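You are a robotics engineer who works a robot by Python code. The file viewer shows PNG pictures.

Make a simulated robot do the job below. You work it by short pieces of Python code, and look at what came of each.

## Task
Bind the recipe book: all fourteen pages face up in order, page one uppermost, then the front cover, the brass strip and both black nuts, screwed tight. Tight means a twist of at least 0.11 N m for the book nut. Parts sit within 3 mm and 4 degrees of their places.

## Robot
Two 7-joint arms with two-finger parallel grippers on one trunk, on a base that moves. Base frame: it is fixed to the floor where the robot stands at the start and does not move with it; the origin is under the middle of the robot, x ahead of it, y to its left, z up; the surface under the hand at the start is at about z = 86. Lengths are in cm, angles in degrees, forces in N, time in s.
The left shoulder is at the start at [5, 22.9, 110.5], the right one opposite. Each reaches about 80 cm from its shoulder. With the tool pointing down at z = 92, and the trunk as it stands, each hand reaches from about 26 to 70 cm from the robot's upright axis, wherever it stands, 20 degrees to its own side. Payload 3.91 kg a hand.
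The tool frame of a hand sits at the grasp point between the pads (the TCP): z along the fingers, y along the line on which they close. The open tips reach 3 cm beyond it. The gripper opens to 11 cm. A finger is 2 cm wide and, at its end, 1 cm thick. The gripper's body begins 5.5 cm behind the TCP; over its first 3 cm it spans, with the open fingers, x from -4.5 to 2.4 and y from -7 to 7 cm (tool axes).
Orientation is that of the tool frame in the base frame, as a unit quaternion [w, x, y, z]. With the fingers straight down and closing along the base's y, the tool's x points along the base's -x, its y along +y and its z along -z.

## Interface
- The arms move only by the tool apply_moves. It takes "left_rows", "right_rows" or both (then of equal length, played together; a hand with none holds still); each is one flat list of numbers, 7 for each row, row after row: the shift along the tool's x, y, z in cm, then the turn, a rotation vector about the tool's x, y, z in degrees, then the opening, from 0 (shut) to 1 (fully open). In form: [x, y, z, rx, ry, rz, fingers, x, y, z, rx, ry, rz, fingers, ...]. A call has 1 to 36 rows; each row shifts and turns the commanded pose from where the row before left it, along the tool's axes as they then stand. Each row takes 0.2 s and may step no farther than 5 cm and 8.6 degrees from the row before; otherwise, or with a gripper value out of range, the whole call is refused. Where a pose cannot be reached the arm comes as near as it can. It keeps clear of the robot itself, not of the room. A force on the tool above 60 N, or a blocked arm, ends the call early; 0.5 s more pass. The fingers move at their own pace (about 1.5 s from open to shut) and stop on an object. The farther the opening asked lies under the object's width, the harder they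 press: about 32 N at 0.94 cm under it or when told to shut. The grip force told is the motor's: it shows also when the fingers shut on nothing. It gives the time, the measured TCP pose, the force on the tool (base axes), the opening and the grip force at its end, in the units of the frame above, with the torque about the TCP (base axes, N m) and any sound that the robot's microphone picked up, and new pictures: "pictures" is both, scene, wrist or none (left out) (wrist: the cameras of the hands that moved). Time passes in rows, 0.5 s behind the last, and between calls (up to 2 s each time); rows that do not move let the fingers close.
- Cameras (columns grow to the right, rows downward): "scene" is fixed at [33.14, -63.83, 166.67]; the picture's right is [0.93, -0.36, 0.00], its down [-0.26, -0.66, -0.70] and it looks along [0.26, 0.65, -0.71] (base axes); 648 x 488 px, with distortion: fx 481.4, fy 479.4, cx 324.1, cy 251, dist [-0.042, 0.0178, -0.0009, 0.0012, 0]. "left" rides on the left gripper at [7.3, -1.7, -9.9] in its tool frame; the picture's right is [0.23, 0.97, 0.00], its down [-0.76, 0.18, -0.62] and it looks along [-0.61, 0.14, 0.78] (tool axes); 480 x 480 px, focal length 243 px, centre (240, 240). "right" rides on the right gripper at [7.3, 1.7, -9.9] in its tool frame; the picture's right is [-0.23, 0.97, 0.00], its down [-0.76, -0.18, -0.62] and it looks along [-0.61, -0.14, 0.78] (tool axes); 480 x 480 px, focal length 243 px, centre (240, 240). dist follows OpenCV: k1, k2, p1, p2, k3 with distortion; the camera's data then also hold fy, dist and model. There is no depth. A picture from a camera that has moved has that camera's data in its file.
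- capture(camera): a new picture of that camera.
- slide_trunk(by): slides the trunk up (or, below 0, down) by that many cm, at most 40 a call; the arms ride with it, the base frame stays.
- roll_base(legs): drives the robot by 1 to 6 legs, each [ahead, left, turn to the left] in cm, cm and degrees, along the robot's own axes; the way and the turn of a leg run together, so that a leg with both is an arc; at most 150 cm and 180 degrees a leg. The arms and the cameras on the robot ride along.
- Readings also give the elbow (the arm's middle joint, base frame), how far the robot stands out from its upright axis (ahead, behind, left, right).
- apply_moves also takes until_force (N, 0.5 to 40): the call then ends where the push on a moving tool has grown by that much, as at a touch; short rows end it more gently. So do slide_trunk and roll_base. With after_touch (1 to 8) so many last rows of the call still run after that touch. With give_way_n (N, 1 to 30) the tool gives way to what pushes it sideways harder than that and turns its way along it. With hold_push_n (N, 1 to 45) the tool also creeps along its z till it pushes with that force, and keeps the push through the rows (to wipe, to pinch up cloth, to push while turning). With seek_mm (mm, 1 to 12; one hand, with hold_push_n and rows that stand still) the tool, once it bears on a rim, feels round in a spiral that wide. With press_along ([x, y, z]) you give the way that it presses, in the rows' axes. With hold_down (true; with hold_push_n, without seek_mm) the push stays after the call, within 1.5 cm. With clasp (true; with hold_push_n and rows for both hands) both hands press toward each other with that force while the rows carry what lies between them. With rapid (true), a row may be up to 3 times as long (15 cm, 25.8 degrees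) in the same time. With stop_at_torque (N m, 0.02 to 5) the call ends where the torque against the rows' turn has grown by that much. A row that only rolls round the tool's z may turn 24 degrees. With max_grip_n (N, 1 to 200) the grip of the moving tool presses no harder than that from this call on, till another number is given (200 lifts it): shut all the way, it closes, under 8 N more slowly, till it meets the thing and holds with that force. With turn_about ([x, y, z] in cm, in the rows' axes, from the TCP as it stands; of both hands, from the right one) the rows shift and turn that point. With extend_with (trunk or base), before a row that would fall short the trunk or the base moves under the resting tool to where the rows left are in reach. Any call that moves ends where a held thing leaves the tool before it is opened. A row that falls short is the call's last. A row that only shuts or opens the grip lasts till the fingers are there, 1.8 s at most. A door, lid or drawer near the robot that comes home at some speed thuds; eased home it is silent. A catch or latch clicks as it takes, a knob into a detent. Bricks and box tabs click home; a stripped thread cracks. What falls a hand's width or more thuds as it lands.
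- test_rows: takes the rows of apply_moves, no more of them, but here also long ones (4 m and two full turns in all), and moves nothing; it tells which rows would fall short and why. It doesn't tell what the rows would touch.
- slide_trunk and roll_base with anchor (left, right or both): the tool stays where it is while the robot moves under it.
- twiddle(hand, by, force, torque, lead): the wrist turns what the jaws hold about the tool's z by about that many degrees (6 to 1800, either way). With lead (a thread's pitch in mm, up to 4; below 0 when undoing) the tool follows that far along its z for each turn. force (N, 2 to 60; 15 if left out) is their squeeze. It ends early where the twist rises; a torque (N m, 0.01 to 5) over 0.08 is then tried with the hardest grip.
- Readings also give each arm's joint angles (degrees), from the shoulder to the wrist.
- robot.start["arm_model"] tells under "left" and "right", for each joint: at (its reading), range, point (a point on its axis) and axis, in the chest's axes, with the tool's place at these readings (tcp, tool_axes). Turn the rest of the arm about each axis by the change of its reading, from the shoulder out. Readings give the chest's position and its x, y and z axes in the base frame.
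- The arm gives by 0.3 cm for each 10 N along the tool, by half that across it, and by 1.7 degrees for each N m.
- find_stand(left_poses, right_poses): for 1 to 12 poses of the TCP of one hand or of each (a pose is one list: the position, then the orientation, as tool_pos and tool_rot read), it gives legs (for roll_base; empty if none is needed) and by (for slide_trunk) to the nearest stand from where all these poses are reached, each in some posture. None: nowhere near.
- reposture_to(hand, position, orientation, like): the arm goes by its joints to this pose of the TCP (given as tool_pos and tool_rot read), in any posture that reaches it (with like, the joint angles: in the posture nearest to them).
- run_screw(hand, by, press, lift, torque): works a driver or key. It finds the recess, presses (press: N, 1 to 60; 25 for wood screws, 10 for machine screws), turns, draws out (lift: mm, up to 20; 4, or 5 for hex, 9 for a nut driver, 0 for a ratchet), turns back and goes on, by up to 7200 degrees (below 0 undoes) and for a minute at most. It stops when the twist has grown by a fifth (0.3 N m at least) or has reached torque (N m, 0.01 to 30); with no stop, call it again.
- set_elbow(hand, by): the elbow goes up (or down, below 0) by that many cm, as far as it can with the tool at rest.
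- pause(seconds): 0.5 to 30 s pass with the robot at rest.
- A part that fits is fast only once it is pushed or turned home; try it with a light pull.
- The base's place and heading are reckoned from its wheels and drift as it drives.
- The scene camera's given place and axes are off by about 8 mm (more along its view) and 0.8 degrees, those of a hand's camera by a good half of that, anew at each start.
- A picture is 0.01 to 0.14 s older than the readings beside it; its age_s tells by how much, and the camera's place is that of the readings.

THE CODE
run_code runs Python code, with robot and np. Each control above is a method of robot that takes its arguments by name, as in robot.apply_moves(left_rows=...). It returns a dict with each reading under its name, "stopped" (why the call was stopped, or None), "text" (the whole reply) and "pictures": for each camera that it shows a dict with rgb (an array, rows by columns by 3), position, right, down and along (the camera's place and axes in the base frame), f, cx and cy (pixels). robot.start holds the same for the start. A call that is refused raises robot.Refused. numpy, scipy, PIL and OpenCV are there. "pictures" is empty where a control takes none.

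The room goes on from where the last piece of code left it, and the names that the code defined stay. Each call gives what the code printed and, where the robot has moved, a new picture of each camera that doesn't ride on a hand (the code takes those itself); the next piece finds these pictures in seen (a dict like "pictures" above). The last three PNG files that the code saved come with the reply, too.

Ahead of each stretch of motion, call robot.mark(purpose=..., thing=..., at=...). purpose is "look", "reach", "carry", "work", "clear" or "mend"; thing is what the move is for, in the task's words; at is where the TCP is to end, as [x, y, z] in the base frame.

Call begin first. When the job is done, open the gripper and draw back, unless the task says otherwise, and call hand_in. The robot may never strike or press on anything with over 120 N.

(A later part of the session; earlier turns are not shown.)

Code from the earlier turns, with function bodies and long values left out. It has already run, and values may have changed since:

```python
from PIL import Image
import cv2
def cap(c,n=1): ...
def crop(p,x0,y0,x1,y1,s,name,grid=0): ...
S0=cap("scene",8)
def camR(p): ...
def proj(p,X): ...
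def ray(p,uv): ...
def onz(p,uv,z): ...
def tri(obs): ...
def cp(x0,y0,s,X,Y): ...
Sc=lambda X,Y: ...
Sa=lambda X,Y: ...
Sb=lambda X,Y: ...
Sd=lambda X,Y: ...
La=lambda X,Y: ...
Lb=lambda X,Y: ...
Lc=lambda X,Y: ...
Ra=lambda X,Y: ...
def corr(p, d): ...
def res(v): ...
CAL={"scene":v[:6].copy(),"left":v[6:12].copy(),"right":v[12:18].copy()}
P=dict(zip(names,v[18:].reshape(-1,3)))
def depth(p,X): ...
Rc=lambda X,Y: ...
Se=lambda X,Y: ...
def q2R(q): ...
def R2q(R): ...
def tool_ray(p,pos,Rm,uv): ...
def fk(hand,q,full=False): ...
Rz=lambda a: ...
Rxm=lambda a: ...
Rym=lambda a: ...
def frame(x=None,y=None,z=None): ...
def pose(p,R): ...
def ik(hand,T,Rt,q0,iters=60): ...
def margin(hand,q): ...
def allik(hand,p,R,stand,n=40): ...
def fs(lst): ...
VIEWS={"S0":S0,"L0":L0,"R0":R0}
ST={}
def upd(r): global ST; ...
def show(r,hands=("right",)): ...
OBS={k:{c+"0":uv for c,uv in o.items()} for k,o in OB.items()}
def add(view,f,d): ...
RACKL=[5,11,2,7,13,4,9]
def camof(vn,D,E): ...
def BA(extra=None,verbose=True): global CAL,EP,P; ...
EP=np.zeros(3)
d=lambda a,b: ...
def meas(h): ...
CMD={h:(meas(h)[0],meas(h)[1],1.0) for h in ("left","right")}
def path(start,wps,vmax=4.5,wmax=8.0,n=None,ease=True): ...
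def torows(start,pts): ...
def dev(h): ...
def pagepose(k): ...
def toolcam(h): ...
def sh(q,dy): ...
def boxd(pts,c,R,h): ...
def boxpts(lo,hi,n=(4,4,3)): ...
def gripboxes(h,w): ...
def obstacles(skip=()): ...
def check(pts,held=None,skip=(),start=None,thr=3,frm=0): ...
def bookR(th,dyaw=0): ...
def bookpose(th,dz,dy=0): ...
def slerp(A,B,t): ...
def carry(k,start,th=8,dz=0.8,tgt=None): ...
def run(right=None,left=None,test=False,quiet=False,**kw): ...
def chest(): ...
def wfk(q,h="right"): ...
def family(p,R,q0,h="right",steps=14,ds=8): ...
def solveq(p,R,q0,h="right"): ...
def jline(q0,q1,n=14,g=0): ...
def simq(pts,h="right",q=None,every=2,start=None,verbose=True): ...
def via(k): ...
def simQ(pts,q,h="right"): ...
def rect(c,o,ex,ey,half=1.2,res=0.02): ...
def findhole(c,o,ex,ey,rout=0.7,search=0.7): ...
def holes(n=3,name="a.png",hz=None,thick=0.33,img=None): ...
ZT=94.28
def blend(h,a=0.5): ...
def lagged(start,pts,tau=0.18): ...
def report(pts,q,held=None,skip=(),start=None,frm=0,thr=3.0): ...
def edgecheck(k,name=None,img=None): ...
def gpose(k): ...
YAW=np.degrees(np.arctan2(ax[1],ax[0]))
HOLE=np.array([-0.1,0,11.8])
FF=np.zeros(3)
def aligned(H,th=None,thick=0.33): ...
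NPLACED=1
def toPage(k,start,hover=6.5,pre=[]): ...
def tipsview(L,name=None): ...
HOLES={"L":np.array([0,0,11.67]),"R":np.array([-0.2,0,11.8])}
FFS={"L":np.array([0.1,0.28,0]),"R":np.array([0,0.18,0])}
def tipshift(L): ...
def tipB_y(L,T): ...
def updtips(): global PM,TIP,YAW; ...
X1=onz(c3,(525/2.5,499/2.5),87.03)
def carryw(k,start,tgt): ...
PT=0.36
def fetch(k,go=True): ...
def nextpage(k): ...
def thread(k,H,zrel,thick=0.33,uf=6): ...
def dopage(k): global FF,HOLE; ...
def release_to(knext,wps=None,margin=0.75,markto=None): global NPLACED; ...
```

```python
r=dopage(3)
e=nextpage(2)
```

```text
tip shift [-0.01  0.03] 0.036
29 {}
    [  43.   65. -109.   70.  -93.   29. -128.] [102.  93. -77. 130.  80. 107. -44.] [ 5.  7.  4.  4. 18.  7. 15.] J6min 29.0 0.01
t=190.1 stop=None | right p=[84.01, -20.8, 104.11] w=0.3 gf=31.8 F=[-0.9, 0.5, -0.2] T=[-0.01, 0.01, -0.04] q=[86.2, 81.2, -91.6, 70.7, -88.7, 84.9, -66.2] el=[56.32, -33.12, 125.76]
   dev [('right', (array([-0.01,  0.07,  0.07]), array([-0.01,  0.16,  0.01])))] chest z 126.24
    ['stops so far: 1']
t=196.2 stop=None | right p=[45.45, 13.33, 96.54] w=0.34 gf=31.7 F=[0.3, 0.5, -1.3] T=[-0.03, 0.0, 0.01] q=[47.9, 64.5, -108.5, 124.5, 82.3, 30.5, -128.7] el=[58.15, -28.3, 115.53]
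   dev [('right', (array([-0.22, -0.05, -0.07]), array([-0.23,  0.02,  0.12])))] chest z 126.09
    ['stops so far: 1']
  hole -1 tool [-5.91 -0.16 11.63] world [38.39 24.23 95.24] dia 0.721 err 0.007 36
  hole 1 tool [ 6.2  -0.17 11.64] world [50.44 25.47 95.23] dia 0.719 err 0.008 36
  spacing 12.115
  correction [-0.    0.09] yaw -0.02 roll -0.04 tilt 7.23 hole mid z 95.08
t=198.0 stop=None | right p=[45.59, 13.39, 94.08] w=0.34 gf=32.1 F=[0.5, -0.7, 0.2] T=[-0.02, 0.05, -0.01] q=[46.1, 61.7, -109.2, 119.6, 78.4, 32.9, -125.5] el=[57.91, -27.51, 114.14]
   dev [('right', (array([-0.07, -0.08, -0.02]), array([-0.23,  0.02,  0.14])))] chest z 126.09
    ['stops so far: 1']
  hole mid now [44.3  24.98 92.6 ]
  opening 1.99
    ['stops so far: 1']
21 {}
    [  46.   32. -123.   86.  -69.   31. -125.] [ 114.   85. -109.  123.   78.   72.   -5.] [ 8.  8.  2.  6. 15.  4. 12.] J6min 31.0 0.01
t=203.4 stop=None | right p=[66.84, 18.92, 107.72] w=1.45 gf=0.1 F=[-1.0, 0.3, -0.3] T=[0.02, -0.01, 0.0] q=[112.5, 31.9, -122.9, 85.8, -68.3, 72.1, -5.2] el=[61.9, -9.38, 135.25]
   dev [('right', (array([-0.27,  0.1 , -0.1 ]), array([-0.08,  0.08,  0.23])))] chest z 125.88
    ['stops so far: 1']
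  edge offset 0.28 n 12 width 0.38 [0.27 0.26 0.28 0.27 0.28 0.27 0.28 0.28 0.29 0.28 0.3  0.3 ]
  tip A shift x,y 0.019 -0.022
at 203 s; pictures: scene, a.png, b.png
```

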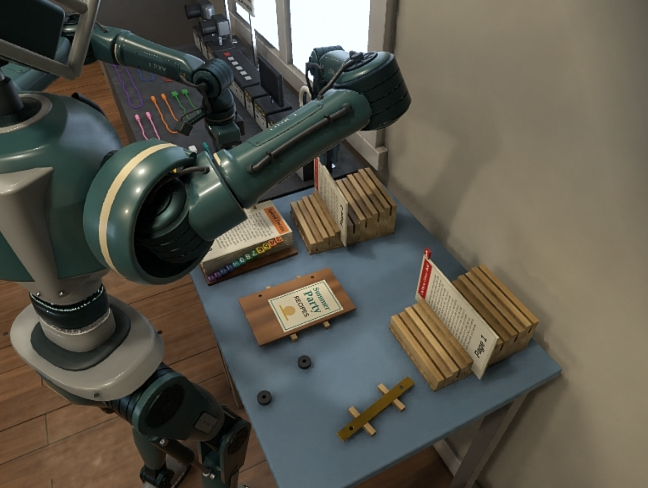

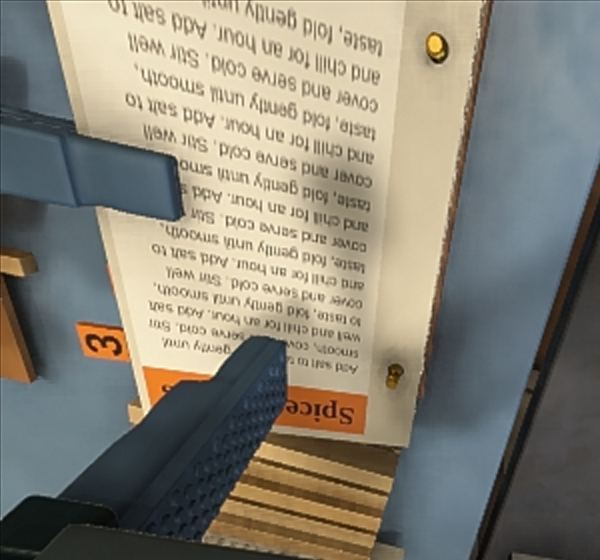

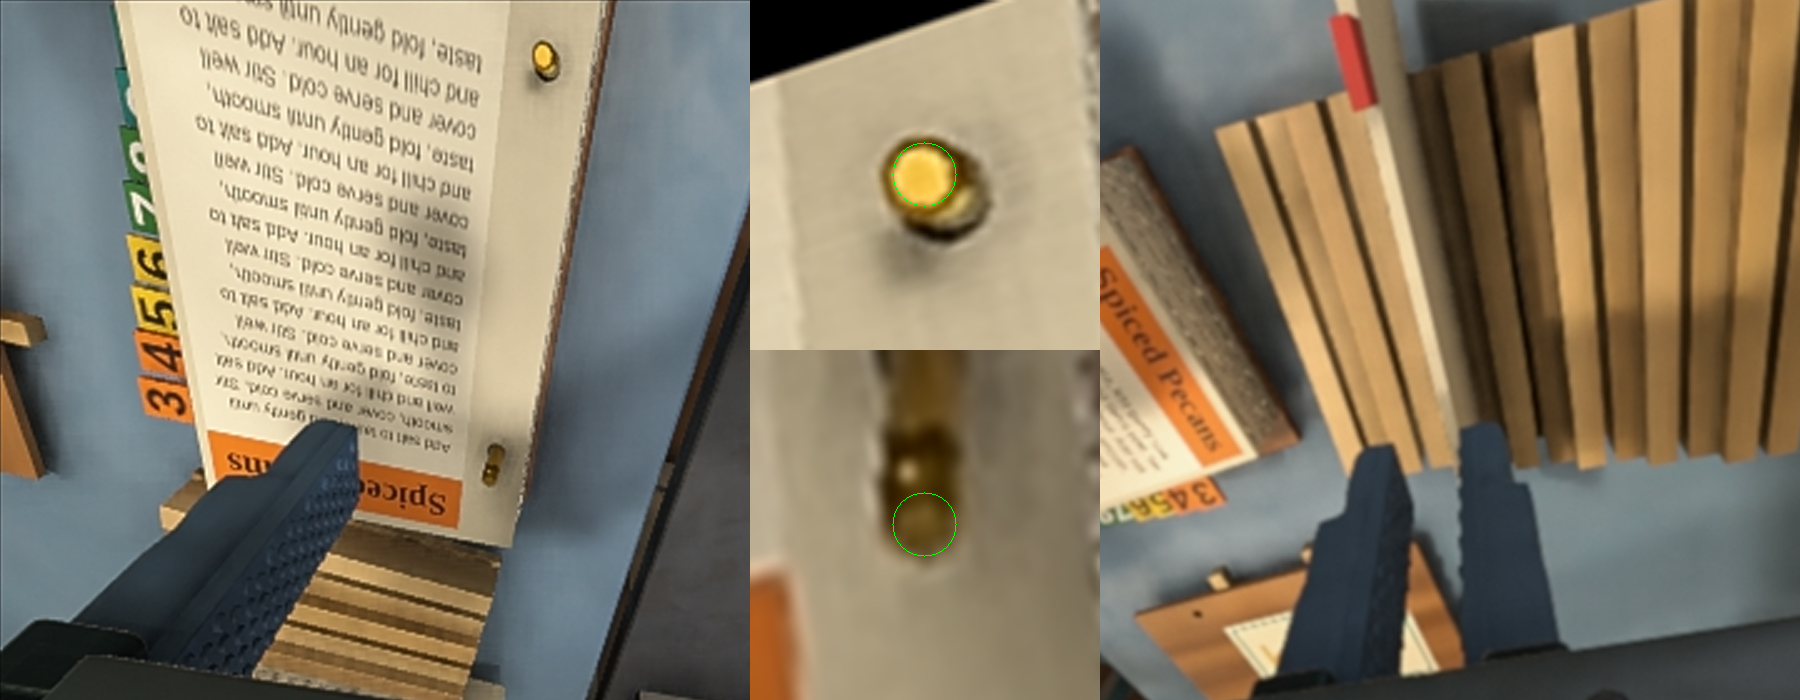

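```python
cL=corr(cap("left",2),CAL["left"])
for z in np.arange(90.6,91.7,0.2): print(round(z,1),(proj(cL,[X1[0],X1[1],z])[0]+.5)*2.5,end="; ")
print()
r=dopage(2)
e=nextpage(1)
```

```text
90.6 [519.07 538.2 ]; 90.8 [518.62 540.53]; 91.0 [518.17 542.9 ]; 91.2 [517.72 545.28]; 91.4 [517.26 547.7 ]; 91.6 [516.79 550.14]; 
tip shift [ 0.02 -0.02] -0.017
27 {}
    [  69.   31. -147.   85.  -72.   34. -130.] [ 125.   93. -121.  130.   89.   78.   -4.] [ 8. 10.  4.  6. 20.  7. 16.] J6min 34.0 0.01
t=205.1 stop=None | right p=[67.09, 18.83, 101.3] w=0.35 gf=31.6 F=[-0.8, -0.5, 0.6] T=[0.0, 0.05, -0.06] q=[105.7, 31.2, -124.9, 85.1, -73.1, 65.6, -3.9] el=[62.71, -8.51, 132.57]
   dev [('right', (array([-0.02,  0.01, -0.02]), array([-0.08, -0.08,  0.07])))] chest z 125.88
    ['stops so far: 1']
t=210.9 stop=None | right p=[45.68, 13.42, 96.65] w=0.32 gf=31.8 F=[-0.7, -0.4, -1.0] T=[0.0, 0.01, -0.01] q=[54.5, 63.6, -115.4, 125.0, 85.1, 33.3, -130.1] el=[59.26, -27.39, 116.08]
   dev [('right', (array([ 0.08, -0.04,  0.05]), array([-0.13, -0.31, -0.03])))] chest z 125.72
    ['stops so far: 1']
  hole -1 tool [-6.04 -0.16 11.72] world [38.51 24.41 95.32] dia 0.71 err 0.004 36
  hole 1 tool [ 6.01 -0.17 11.71] world [50.51 25.6  95.39] dia 0.703 err 0.006 36
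  spacing 12.052
  correction [-0.09 -0.08] yaw 0.27 roll 0.29 tilt 7.16 hole mid z 95.19
    ['stops so far: 1']
  hole -1 tool [-6.09 -0.16 11.48] world [38.47 24.21 94.9 ] dia 0.721 err 0.006 36
  hole 1 tool [ 6.02 -0.17 11.48] world [50.52 25.4  94.95] dia 0.726 err 0.006 36
  spacing 12.11
  correction [-0.07  0.12] yaw 0.3 roll 0.22 tilt 7.15 hole mid z 94.76
t=213.2 stop=None | right p=[45.63, 13.49, 94.47] w=0.32 gf=32.1 F=[0.3, -0.1, -1.0] T=[-0.01, 0.01, 0.01] q=[52.6, 61.3, -116.0, 120.8, 81.3, 35.1, -127.0] el=[59.08, -26.38, 114.76]
   dev [('right', (array([ 0.07, -0.02,  0.02]), array([-0.21, -0.28, -0.1 ])))] chest z 125.72
    ['stops so far: 1']
  hole mid now [44.39 25.   93.  ]
  opening 2.04
    ['stops so far: 1']
21 {}
    [  53.   61. -130.   98.  -91.   34. -127.] [103.  98. -97. 124.  81.  97. -45.] [ 8.  5.  4.  3. 17.  7. 13.] J6min 34.0 0.01
t=218.6 stop=None | right p=[75.29, -21.64, 107.91] w=1.43 gf=0.0 F=[-0.2, 0.0, -0.1] T=[0.01, 0.01, -0.03] q=[89.5, 96.6, -87.8, 97.2, -89.8, 92.0, -55.0] el=[50.85, -39.03, 126.02]
   dev [('right', (array([ 0.26, -0.11,  0.09]), array([-0.17,  0.32,  0.01])))] chest z 125.9
    ['stops so far: 1']
  edge offset 0.29 n 1 width 0.36 [0.29]
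  tip A shift x,y 0.007 0.031
at 219 s; pictures: scene, a.png, b.png
```

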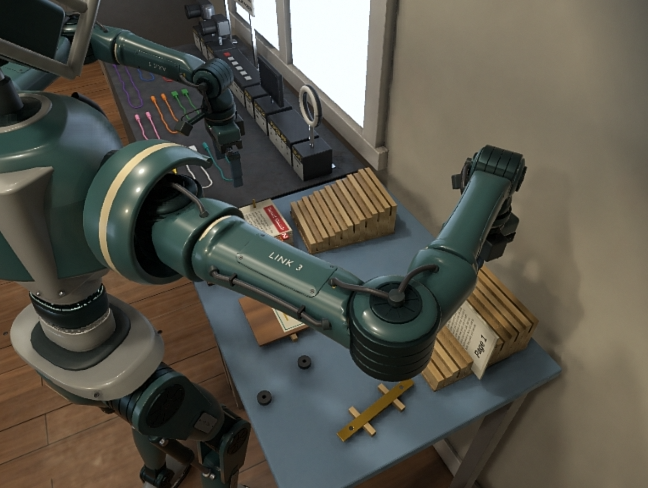

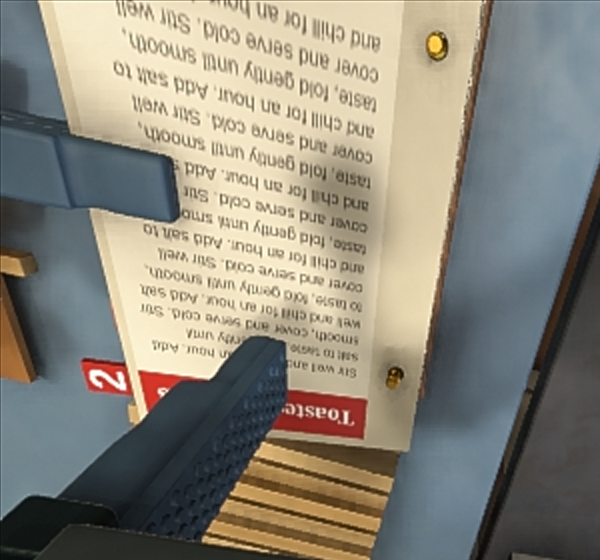

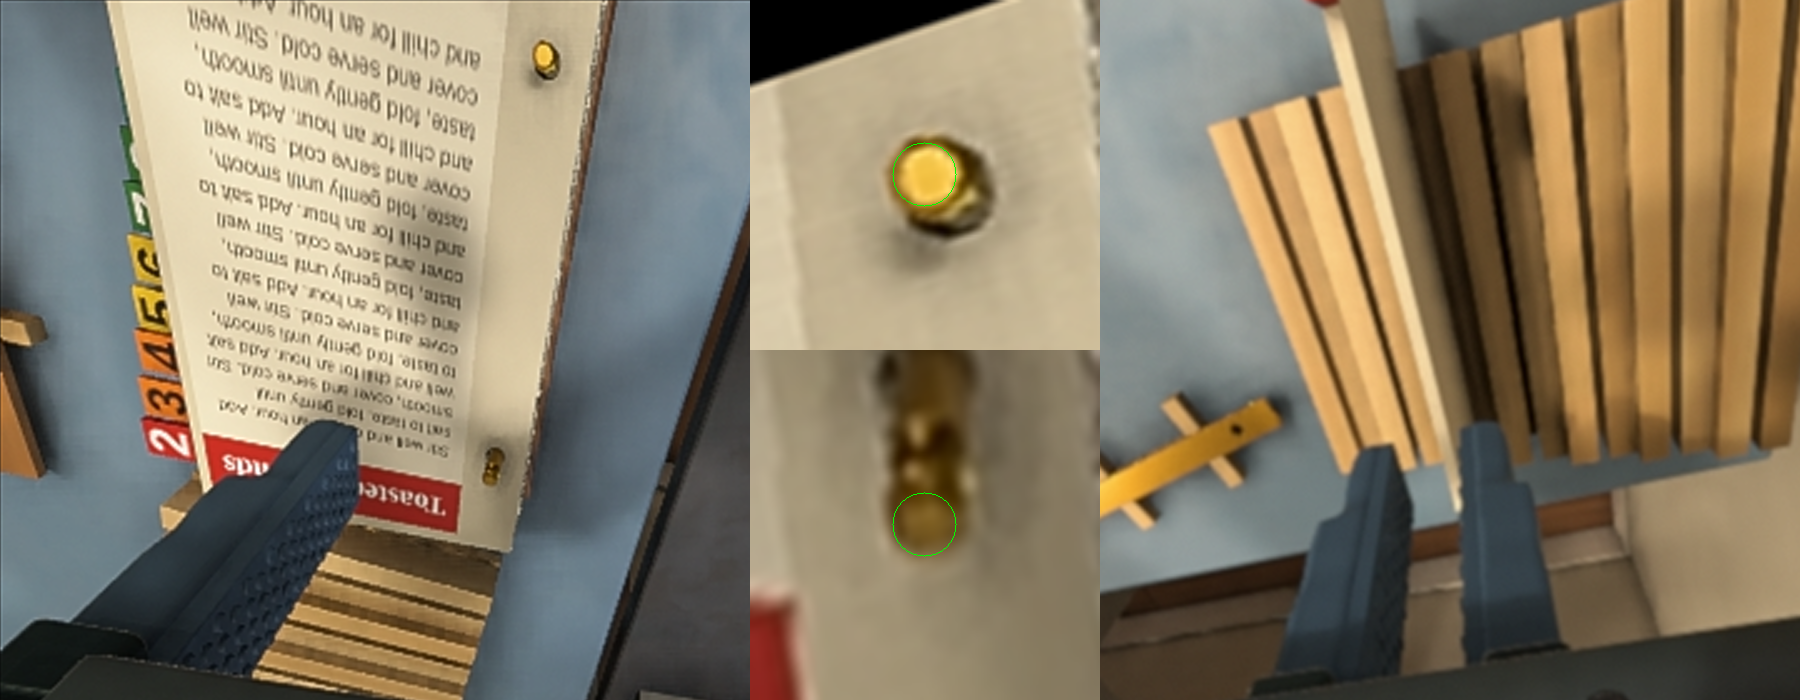

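```python
PT=0.4
Lc_=cap("left",6); Rc_=cap("right",4)
crop(Lc_,0,110,50,200,12,"a.png",5); crop(Rc_,0,0,200,280,4,"b.png",10)
a=crop(S0,275,315,335,350,14,None,5); b=crop(S0,340,375,410,440,12,None,5)
Image.fromarray(np.vstack([a,b])).save("c.png")
```

```text
at 219 s; pictures: a.png, b.png, c.png
```

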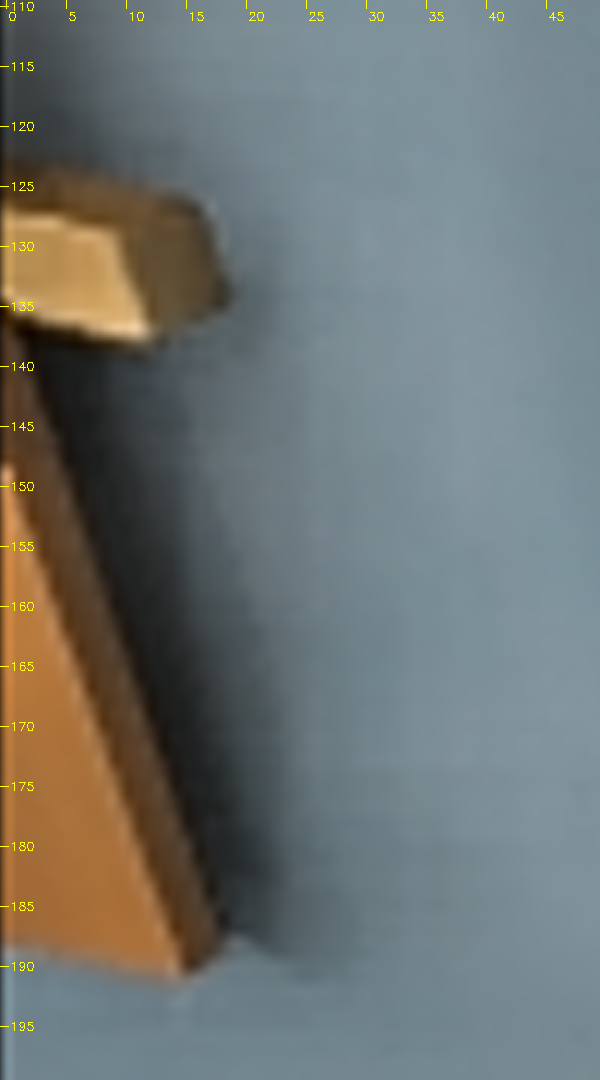

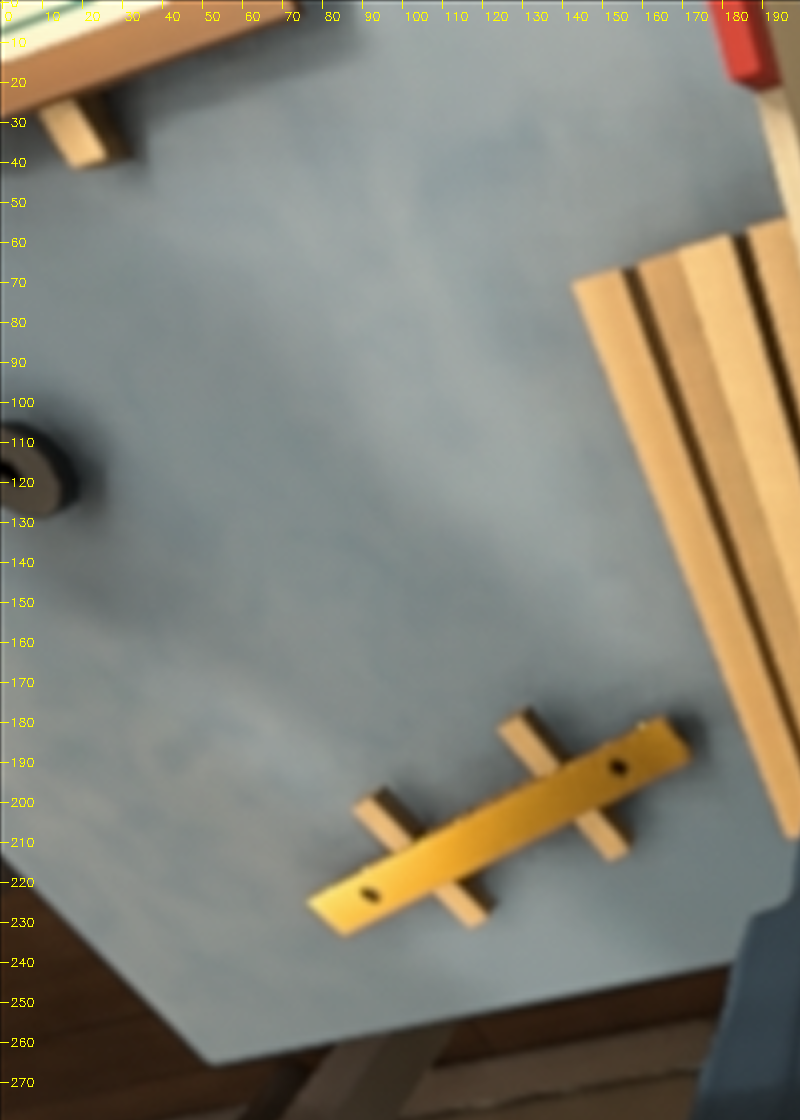

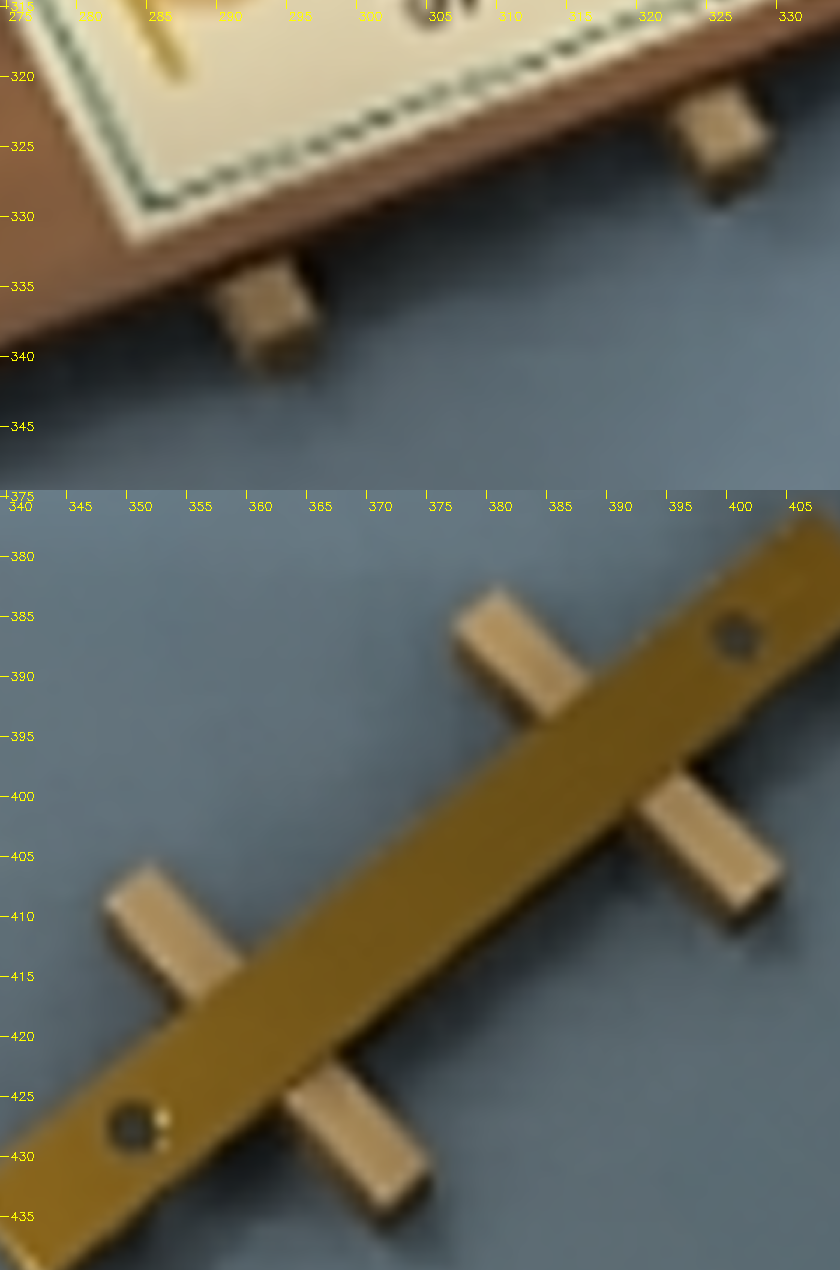

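```python
cL=corr(Lc_,CAL["left"]); f=lambda X,Y:cp(0,110,12,X,Y)
def vheight(c,top,bot,z):
    T=onz(c,top,z); hs=np.arange(0,2,0.01); e=np.linalg.norm(proj(c,T-np.outer(hs,[0,0,1]))-bot,axis=1); return T,hs[e.argmin()],e.min().round(2)
print("cover",vheight(cL,f(183,979),f(226,941),87.58))
print("batten",vheight(cL,f(117,230),f(202,199),87.0),vheight(cL,f(153,338),f(234,301),87.0))
cS=corr(S0,CAL["scene"]); f2=lambda X,Y:cp(275,315,14,X,Y)
print("fore battens",[onz(cS,f2(*a),87.0) for a in [(250,345),(318,320),(706,165),(771,135)]])
f3=lambda X,Y:cp(340,375,12,X,Y-490)
print("strip battens",[onz(cS,f3(*a),87.0) for a in [(103,905),(152,862),(385,1205),(430,1165),(452,628),(500,587),(740,910),(783,870)]])
cR=corr(Rc_,CAL["right"]); f4=lambda X,Y:cp(0,0,4,X,Y)
print("strip batten h",vheight(cR,f4(498,727),f4(505,712),87.0))
print(tri([(cS,f2(706,165)),(cR,f4(73,168))]),tri([(cS,f2(771,135)),(cR,f4(108,163))]))
print("table corner",tri([(cR,f4(212,1066)),(camof("R0",CAL,EP),(102.5,189))]),tri([(cR,f4(212,1066)),(camof("R3",CAL,EP),cp(0,0,4,117,1030)),(camof("R0",CAL,EP),(102.5,189))]))
print("strip holes",tri([(cS,OBS["strip_hA"]["S0"]),(cR,f4(371,894))]),tri([(cS,OBS["strip_hB"]["S0"]),(cR,f4(619,767))]))
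```

```text
cover (array([61.18,  4.42, 87.58]), np.float64(0.6900000000000001), np.float64(0.71))
batten (array([53.54,  5.05, 87.  ]), np.float64(1.05), np.float64(0.03)) (array([54.48,  5.14, 87.  ]), np.float64(1.06), np.float64(0.32))
fore battens [array([ 47.57, -10.56,  87.  ]), array([ 48.6 , -10.51,  87.  ]), array([ 54.62, -10.02,  87.  ]), array([55.67, -9.87, 87.  ])]
strip battens [array([ 51.89, -28.02,  87.  ]), array([ 52.82, -27.67,  87.  ]), array([ 53.76, -33.62,  87.  ]), array([ 54.59, -33.32,  87.  ]), array([ 58.53, -25.83,  87.  ]), array([ 59.51, -25.48,  87.  ]), array([ 60.43, -31.49,  87.  ]), array([ 61.3 , -31.17,  87.  ])]
strip batten h (array([ 58.89, -25.86,  87.  ]), np.float64(0.98), np.float64(1.13))
(array([54.75, -9.96, 86.68]), [[0.5, 0.5], [-1.9, -1.4]]) (array([55.78, -9.99, 86.87]), [[0.7, 0.7], [-2.5, -1.9]])
table corner (array([ 37.16, -40.36,  85.65]), [[-0.1, -0.4], [-0.5, 0.2]]) (array([ 37.12, -40.23,  85.81]), [[-1.3, -0.3], [1.1, -0.0], [-0.4, 0.3]])
strip holes (array([ 50.96, -31.47,  87.26]), [[0.7, 0.3], [-0.9, -0.3]]) (array([ 62.44, -27.74,  87.23]), [[0.9, 0.3], [-1.1, -0.5]])
at 219 s; pictures: none, as the robot has not moved
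```

```python
k=1; updtips(); HOLE=HOLES["R"]; FF=FFS["R"]
r=fetch(1); assert not r["stopped"] and not r["short"]
L=cap("left",3); H,c=holes(img=L,name=None,thick=0.38)
assert abs(np.linalg.norm(H[1]-H[0])-12.03)<0.18
r=thread(1,H,93.0,thick=0.38)
tipsview(cap("left",2),"a.png");
```

```text
tip shift [0.   0.03] 0.031
26 {}
    [  49.   65. -115.   97.  -91.   31. -128.] [ 93.  97. -84. 130.  82.  98. -44.] [ 4.  7.  4.  3. 18.  7. 15.] J6min 31.0 0.01
t=220.2 stop=None | right p=[74.96, -21.44, 101.34] w=0.32 gf=31.8 F=[-0.5, 0.3, 0.2] T=[-0.02, 0.09, 0.02] q=[82.9, 96.0, -93.7, 97.2, -90.8, 79.0, -54.4] el=[51.25, -38.73, 125.73]
   dev [('right', (array([-0.07,  0.09,  0.02]), array([-0.07, -0.41,  0.01])))] chest z 125.9
    ['stops so far: 1']
t=225.9 stop=None | right p=[45.58, 13.53, 96.53] w=0.32 gf=31.6 F=[0.3, 0.9, 0.5] T=[-0.01, 0.01, -0.01] q=[49.7, 64.0, -110.4, 124.3, 82.4, 31.6, -128.7] el=[58.37, -28.11, 115.47]
   dev [('right', (array([-0.12,  0.14, -0.08]), array([ 0.11, -0.29,  0.14])))] chest z 125.85
    ['stops so far: 1']
  hole -1 tool [-6.12 -0.19 11.66] world [38.31 24.44 95.28] dia 0.715 err 0.007 36
  hole 1 tool [ 5.86 -0.19 11.67] world [50.23 25.68 95.34] dia 0.715 err 0.007 36
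  spacing 11.983
  correction [ 0.16 -0.1 ] yaw -0.03 roll 0.3 tilt 6.92 hole mid z 95.12
    ['stops so far: 1']
  hole -1 tool [-6.21 -0.19 11.81] world [38.49 24.27 95.02] dia 0.718 err 0.007 36
  hole 1 tool [ 5.85 -0.19 11.81] world [50.49 25.5  95.09] dia 0.719 err 0.007 36
  spacing 12.065
  correction [-0.06  0.08] yaw 0.01 roll 0.3 tilt 6.92 hole mid z 94.87
t=228.0 stop=None | right p=[45.77, 13.29, 94.4] w=0.32 gf=32.0 F=[0.5, -0.4, -1.0] T=[0.0, 0.0, -0.01] q=[48.2, 62.0, -111.1, 120.2, 78.8, 33.6, -125.6] el=[58.06, -27.03, 114.47]
   dev [('right', (array([-0.03, -0.08, -0.14]), array([ 0.11, -0.2 ,  0.23])))] chest z 125.85
    ['stops so far: 1']
  hole mid now [44.47 24.88 92.98]
  tip A shift x,y -0.001 0.012
at 228 s; pictures: scene, a.png
```

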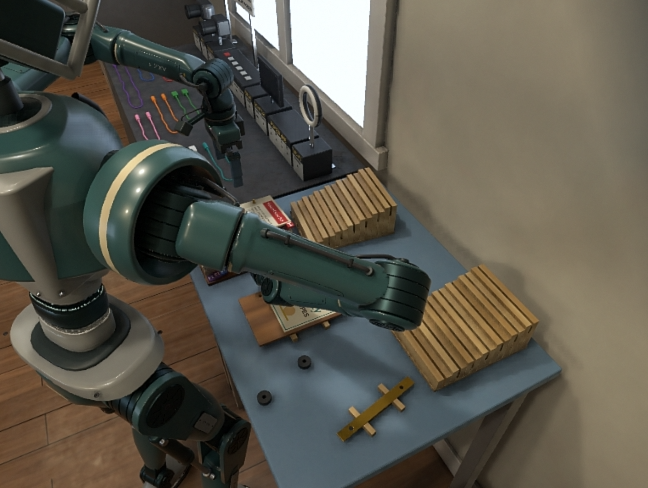

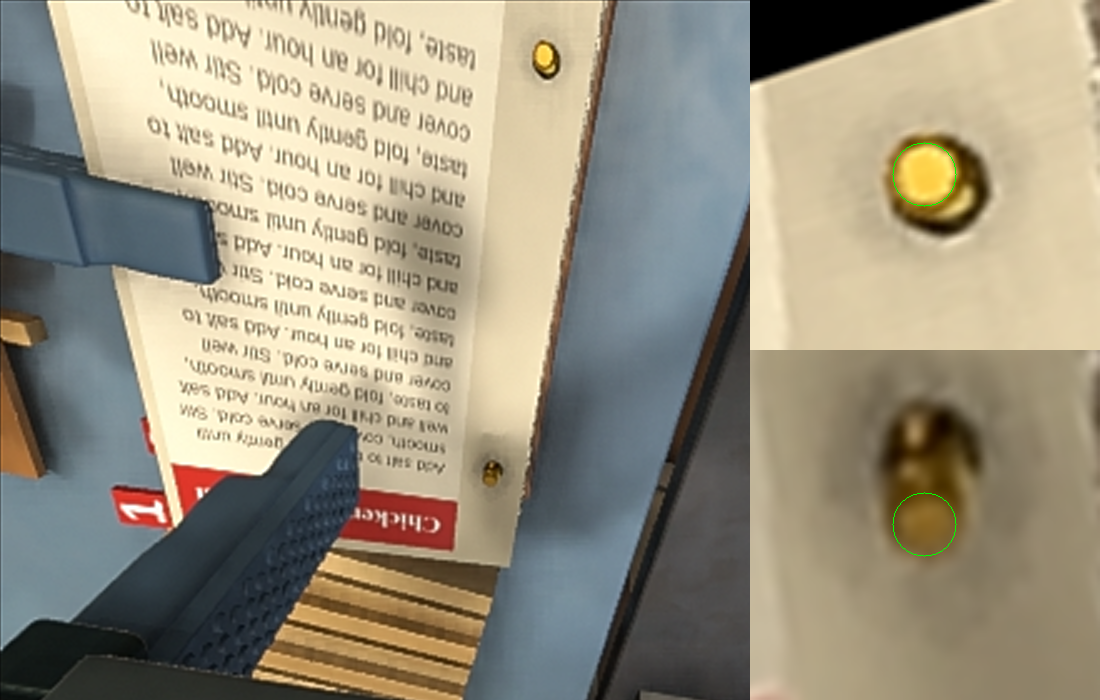

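```python
ce=P["cov_farR"]-P["cov_nearR"]; CY=np.degrees(np.arctan2(ce[1],ce[0])); cu=Rz(CY)@np.array([1.,0,0]); cv_=Rz(CY)@np.array([0,1.,0])
CE=(P["cov_farR"]+P["cov_nearR"])/2+cu*1.2; ZTAB=86.05; W0=9.0
def covR(th): return Rz(CY)@Rxm(-th)@frame(x=[1,0,0],z=[0,1,0])
def fingerpose(depth,h,th=9.0,w=W0):
    """pad tip 'depth' beyond the cover's fore edge, finger's underside tip h above the table"""
    R=covR(th); p=CE+cv_*depth-R@np.array([0,w/2,3]); p[2]=ZTAB+h-(R@np.array([0,w/2+1,3]))[2]; return p,R
pf,Rf=fingerpose(-1.5,1.2); print(CY,CE,pf)
p,R,_=CMD["right"]
wps=[(np.array([51.5,-6,96.3]),Rf,6/11,1.0),(pf+[0,0,2.2],Rf,W0/11,0.6,0.7),(pf,Rf,W0/11,0,0.5)]
s=(p,R,1.4/11); test=path(s,[(p-R[:,2]*6.3,R,1.4/11,0.5,0.5)]+wps); report(test,ST["right_joint angles"],thr=1.6); run([s]+test,test=True)
```

```text
4.158448035591713 [52.8  -9.   87.57] [ 53.08 -12.75  93.15]
11 {('grip', 'cover'): (0.9, 10), ('grip', 'table'): (0.9, 10)}
    [  48.   62. -128.  103.   29.   34. -126.] [  54.   98. -111.  124.   79.   65.  -81.] [ 2.  7.  3.  4. 10.  5. 10.] J6min 34.0 0.0
12 rows: every row is in reach
at 228 s; pictures: scene
```

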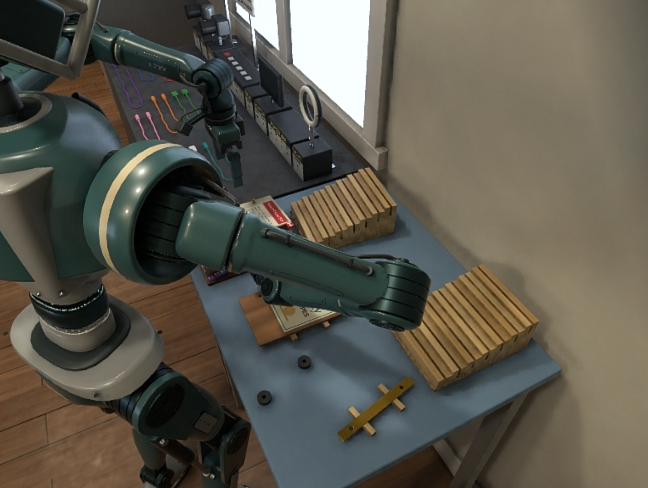

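```python
r=release_to(None,wps=wps,margin=0.5,markto=dict(purpose="reach",thing="front cover",at=[float(a) for a in pf]))
LP=cap("left",4); tipsview(LP,"a.png"); RC=cap("right",4); VIEWS["RC"]=RC
im=crop(RC,160,0,480,300,3.5,None,10); cR=corr(RC,CAL["right"])
for X in [CE+cu*a for a in (-11.6,-6,-3,0,3,6,9.3)]+[CE+cu*a-[0,0,0.6] for a in (-3,0,3,6,9.3)]+[np.array([54.62,-10.02,z]) for z in (86,87)]+[np.array([55.67,-9.87,z]) for z in (86,87)]:
    u=proj(cR,X)[0]; cv2.circle(im,(int((u[0]-160+.5)*3.5),int((u[1]+.5)*3.5)),2,(0,255,0),-1)
Image.fromarray(im).save("b.png")
```

```text
opening 1.25
    ['stops so far: 1']
11 {('grip', 'table'): (0.9, 10), ('grip', 'cover'): (0.9, 10)}
    [  48.   62. -128.  103.   29.   34. -126.] [  54.   98. -111.  124.   79.   65.  -81.] [ 2.  7.  3.  4. 10.  5. 10.] J6min 34.0 0.0
t=231.1 stop=None | right p=[53.06, -12.69, 93.11] w=9.03 gf=0.0 F=[0.3, -0.6, -0.3] T=[-0.02, 0.0, -0.01] q=[47.2, 93.6, -123.9, 103.8, 31.9, 64.6, -84.6] el=[51.28, -38.54, 125.16]
   dev [('right', (array([-0.02,  0.06, -0.04]), array([ 0.16, -0.15,  0.08])))] chest z 125.76
    ['stops so far: 1']
  tip A shift x,y -0.035 -0.004
at 231 s; pictures: scene, a.png, b.png
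```

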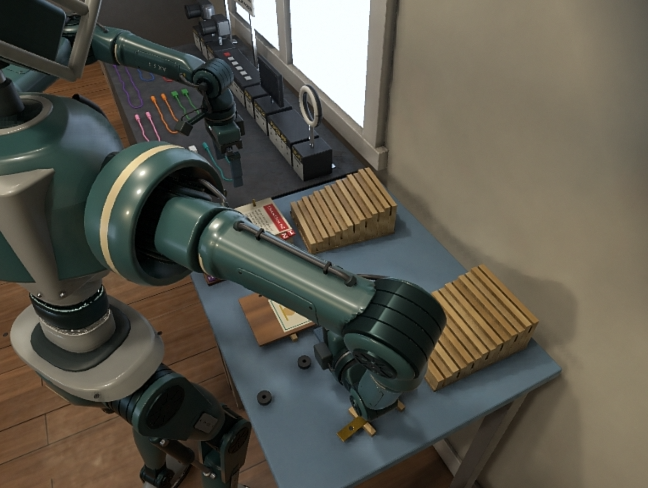

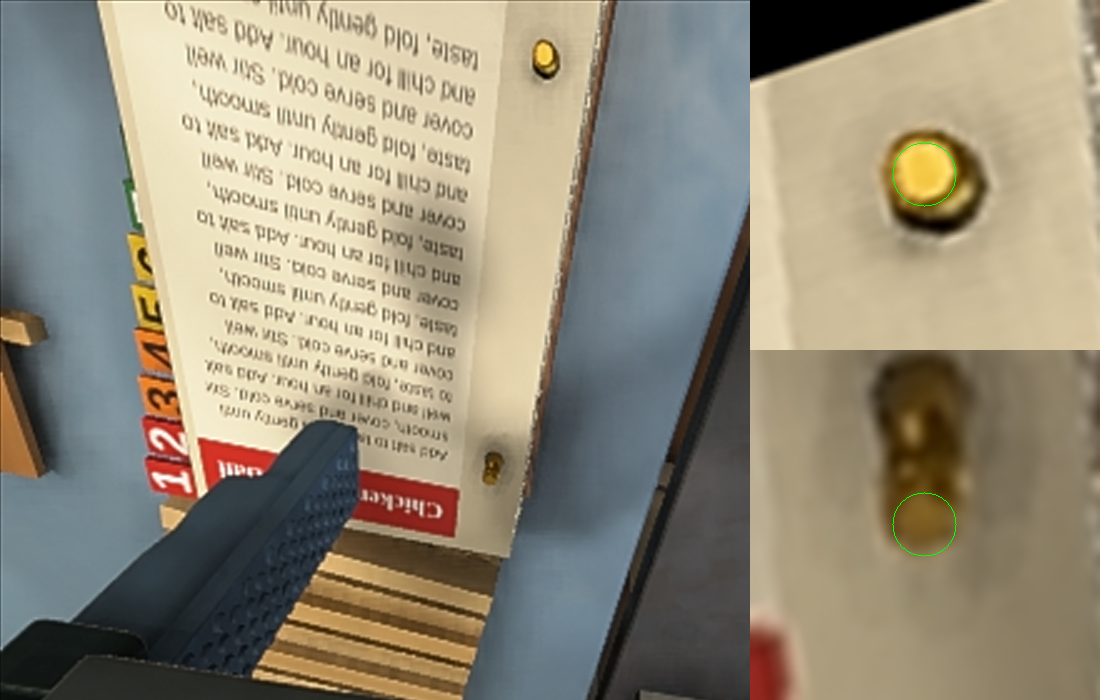

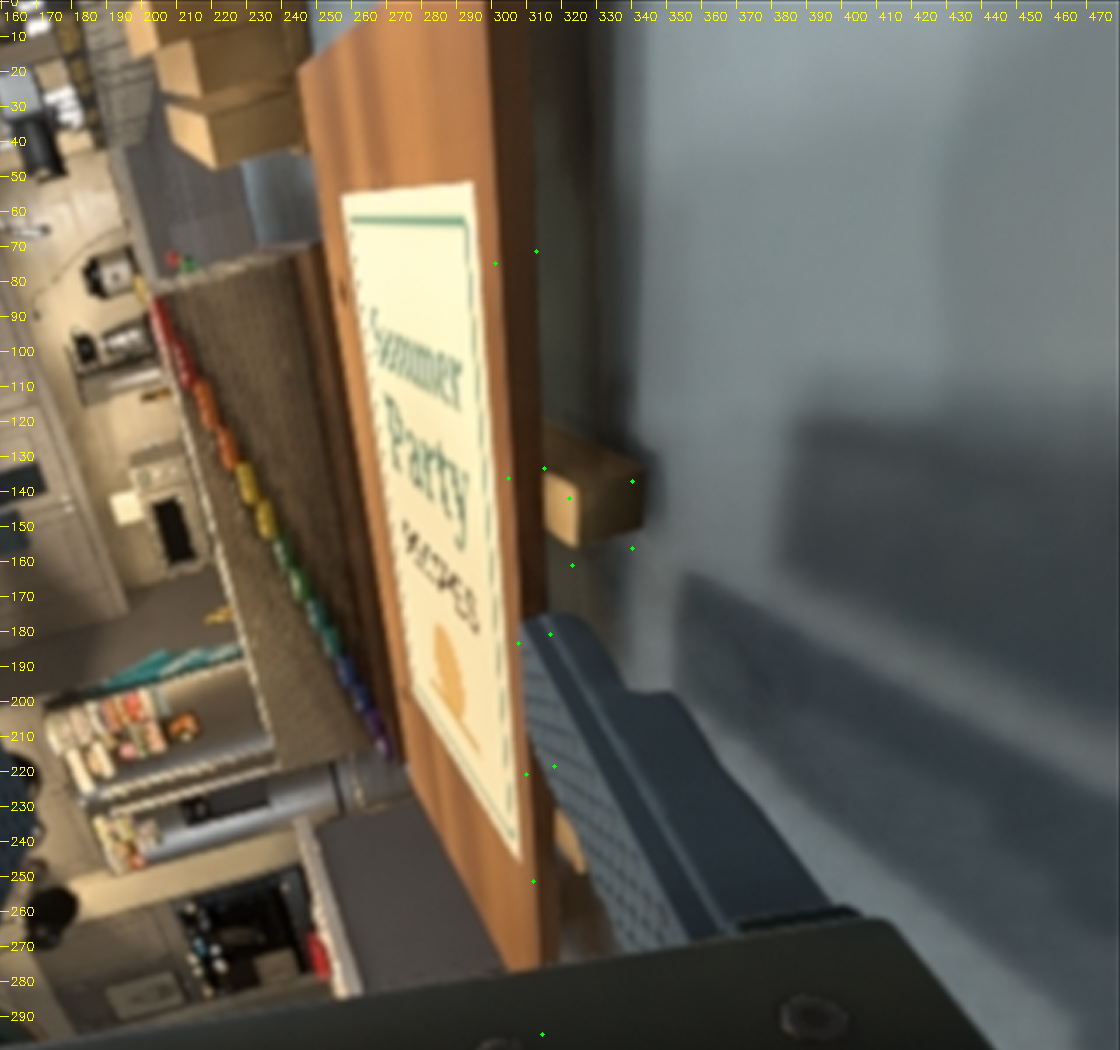

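```python
blend("left",0.7); LOBS=(np.array([46.43,28.19,104.71]),CMD["left"][1].copy())
RLp=Rz(142)@frame(x=[1,0,0],z=[0,0,-1]); pLp=np.array([41.9,-0.5,91.6])
ptsL=path(CMD["left"],[(np.array([43.5,6,102.5]),slerp(CMD["left"][1],RLp,0.8),0.1,2),(pLp+[0,0,2],RLp,0,0.6),(pLp,RLp,0,0,0.5)])
run(left=ptsL,test=True); simq(ptsL,"left",every=2)
press=[(pLp+[0,0,-z],RLp,0) for z in (0.5,1.0,1.4,1.8,2.1)]
run(left=ptsL+press,test=True)
```

```text
10 rows: every row is in reach
   0 [  96.   16. -101.   99.  -86.   80. -132.] 0.0 [ 24.  46. 129.]
   2 [  95.    6. -100.  102.  -87.   80. -132.] 0.0 [ 28.  42. 128.]
   4 [  94.   -7. -100.  101.  -88.   79. -134.] 0.0 [ 32.  36. 127.]
   6 [  89.  -19. -104.   96.  -93.   76. -137.] 0.0 [ 34.  31. 125.]
   8 [  75.  -23. -108.   89. -104.   78. -141.] 0.34 [ 34.  28. 118.]
   9 [  73.  -23. -108.   88. -106.   79. -141.] 0.08 [ 33.  28. 117.]
   max step 8 min margin [74.  0. 39. 42. 58. 35. 31.] min|J6| 75
15 rows: every row is in reach
at 231 s; pictures: scene
```

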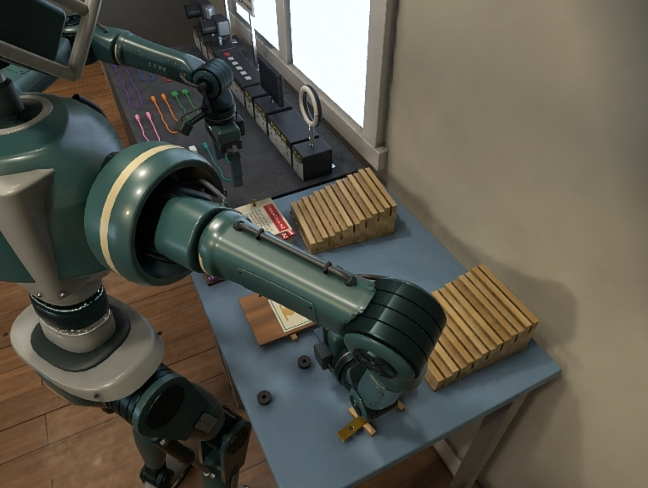

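```python
RLp=Rxm(-22)@Rz(142)@frame(x=[1,0,0],z=[0,0,-1]); print(RLp[:,2])
tipL=np.array([41.9,-0.5,87.58+0.5+1.0]); pLp=tipL-3*RLp[:,2]
ptsL=path(CMD["left"],[(np.array([43.5,7,102.0]),slerp(CMD["left"][1],RLp,0.8),0.1,2),(pLp+[0,0,2],RLp,0,0.6),(pLp,RLp,0,0,0.5)])
press=[(pLp+[0,0,-z],RLp,0) for z in (0.5,0.9,1.2,1.5,1.75,2.0,2.2,2.4)]
simq(ptsL+press,"left",every=3); t=run(left=ptsL+press,test=True)
G=np.vstack([boxpts(a,b) for a,b in gripboxes("left",0.3)])
book=(np.array([45,19,89.2]),Rz(YAW),np.array([10.8,7.8,3.2]))
print(min(boxd(p+G@R.T,*book).min() for p,R,g in ptsL+press))
if "every row is in reach" in t["text"]:
    robot.mark(purpose="reach",thing="front cover",at=[float(a) for a in pLp])
    r=run(left=ptsL)
    a=crop(cap("left",2),0,0,480,300,2,"a.png"); crop(cap("right",2),160,0,480,300,3,"b.png")
```

```text
[ 0.   -0.37 -0.93]
   0 [  96.   16. -100.  100.  -86.   80. -133.] 0.0 [ 23.  46. 128.]
   3 [  90.    7.  -98.  105.  -88.   72. -138.] 0.0 [ 27.  43. 126.]
   6 [  82.   -4. -101.  103.  -94.   63. -145.] 0.0 [ 30.  38. 121.]
   9 [  74.   -9. -108.   97. -100.   57. -150.] 0.01 [ 31.  35. 117.]
   12 [  73.   -9. -109.   95. -101.   56. -150.] 0.0 [ 31.  35. 116.]
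   15 [  72.   -9. -110.   94. -101.   55. -151.] 0.0 [ 31.  34. 116.]
   17 [  71.   -9. -110.   94. -102.   55. -151.] 0.0 [ 31.  34. 115.]
   max step 4 min margin [74. 14. 37. 39. 62. 35. 21.] min|J6| 55
18 rows: every row is in reach
2.4364100069668155
t=233.5 stop=None | left p=[41.83, 0.47, 92.0] w=0.0 gf=24.4 F=[-0.1, 0.4, 1.3] T=[0.0, 0.0, 0.01] q=[74.1, -9.3, -107.9, 96.7, -99.8, 56.6, -149.4] el=[31.28, 34.62, 116.77]
   dev [('left', (array([-0.07, -0.15,  0.14]), array([ 0.16, -0.07, -0.15])))] chest z 125.78
    ['stops so far: 1']
at 234 s; pictures: scene, a.png, b.png
```

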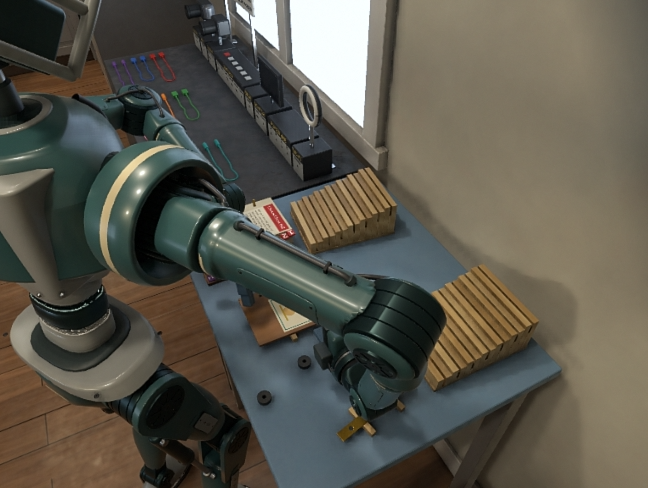

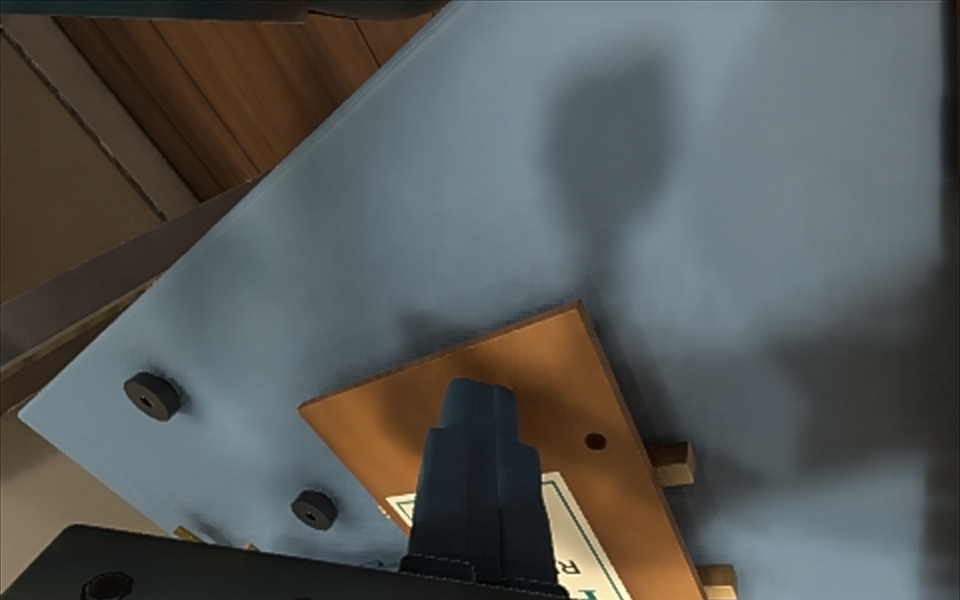

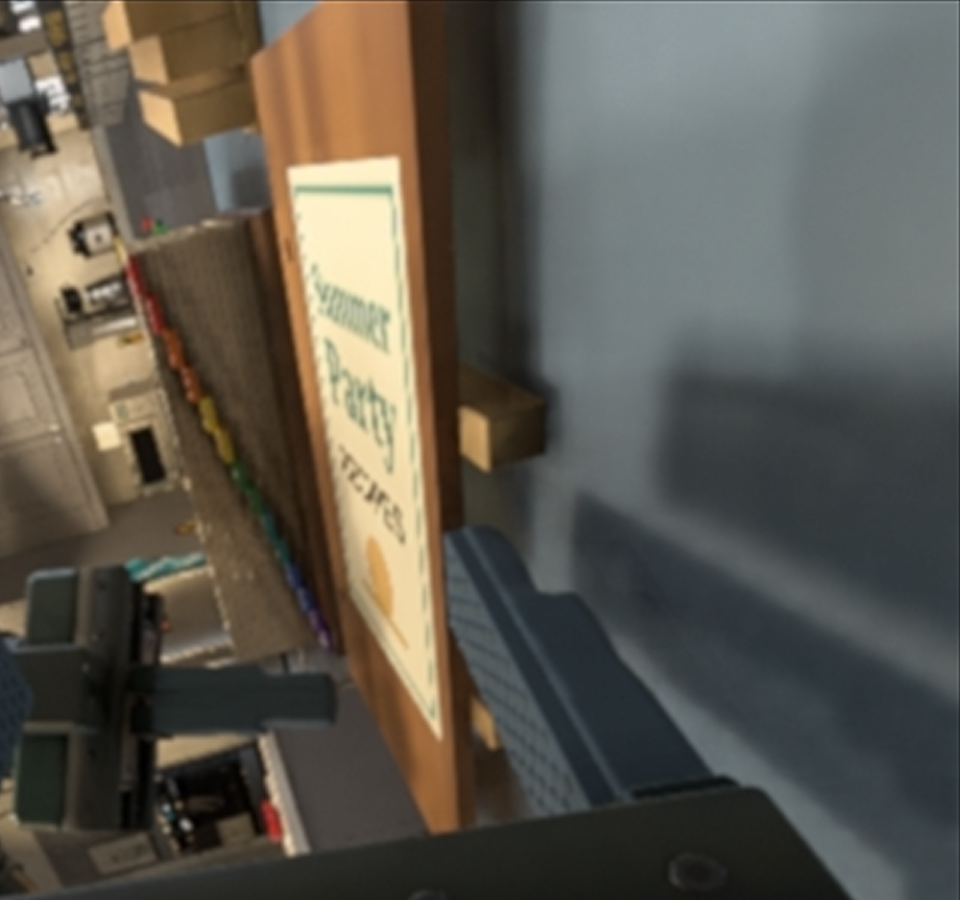

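```python
VIEWS["LN"]=cap("left",4)
robot.mark(purpose="work",thing="front cover",at=[float(a) for a in pLp-[0,0,1.9]])
r=run(left=press,until_force=4)
crop(cap("left",2),0,0,480,300,2,"a.png"); RC2=cap("right",3); crop(RC2,160,0,480,300,3,"b.png",10)
```

```text
t=235.5 stop=stopped in row 7 (left hand): the force on the tool changed by as much as was asked; the commanded pose now lies on the row's line, as far along as the tool got | left p=[41.81, 0.74, 90.14] w=0.0 gf=24.5 F=[-0.5, 1.2, 0.7] T=[0.05, 0.0, 0.02] q=[72.3, -9.5, -109.8, 94.8, -101.1, 55.1, -150.4] el=[30.96, 34.43, 116.24]
   dev [('left', (array([0., 0., 0.]), array([0., 0., 0.])))] chest z 125.77
    ['stops so far: 1', "stopped in row 7 (left hand): the force on the tool changed by as much as was asked; the commanded pose now lies on the row's line, as far along as the tool got"]
at 236 s; pictures: scene, a.png, b.png
```

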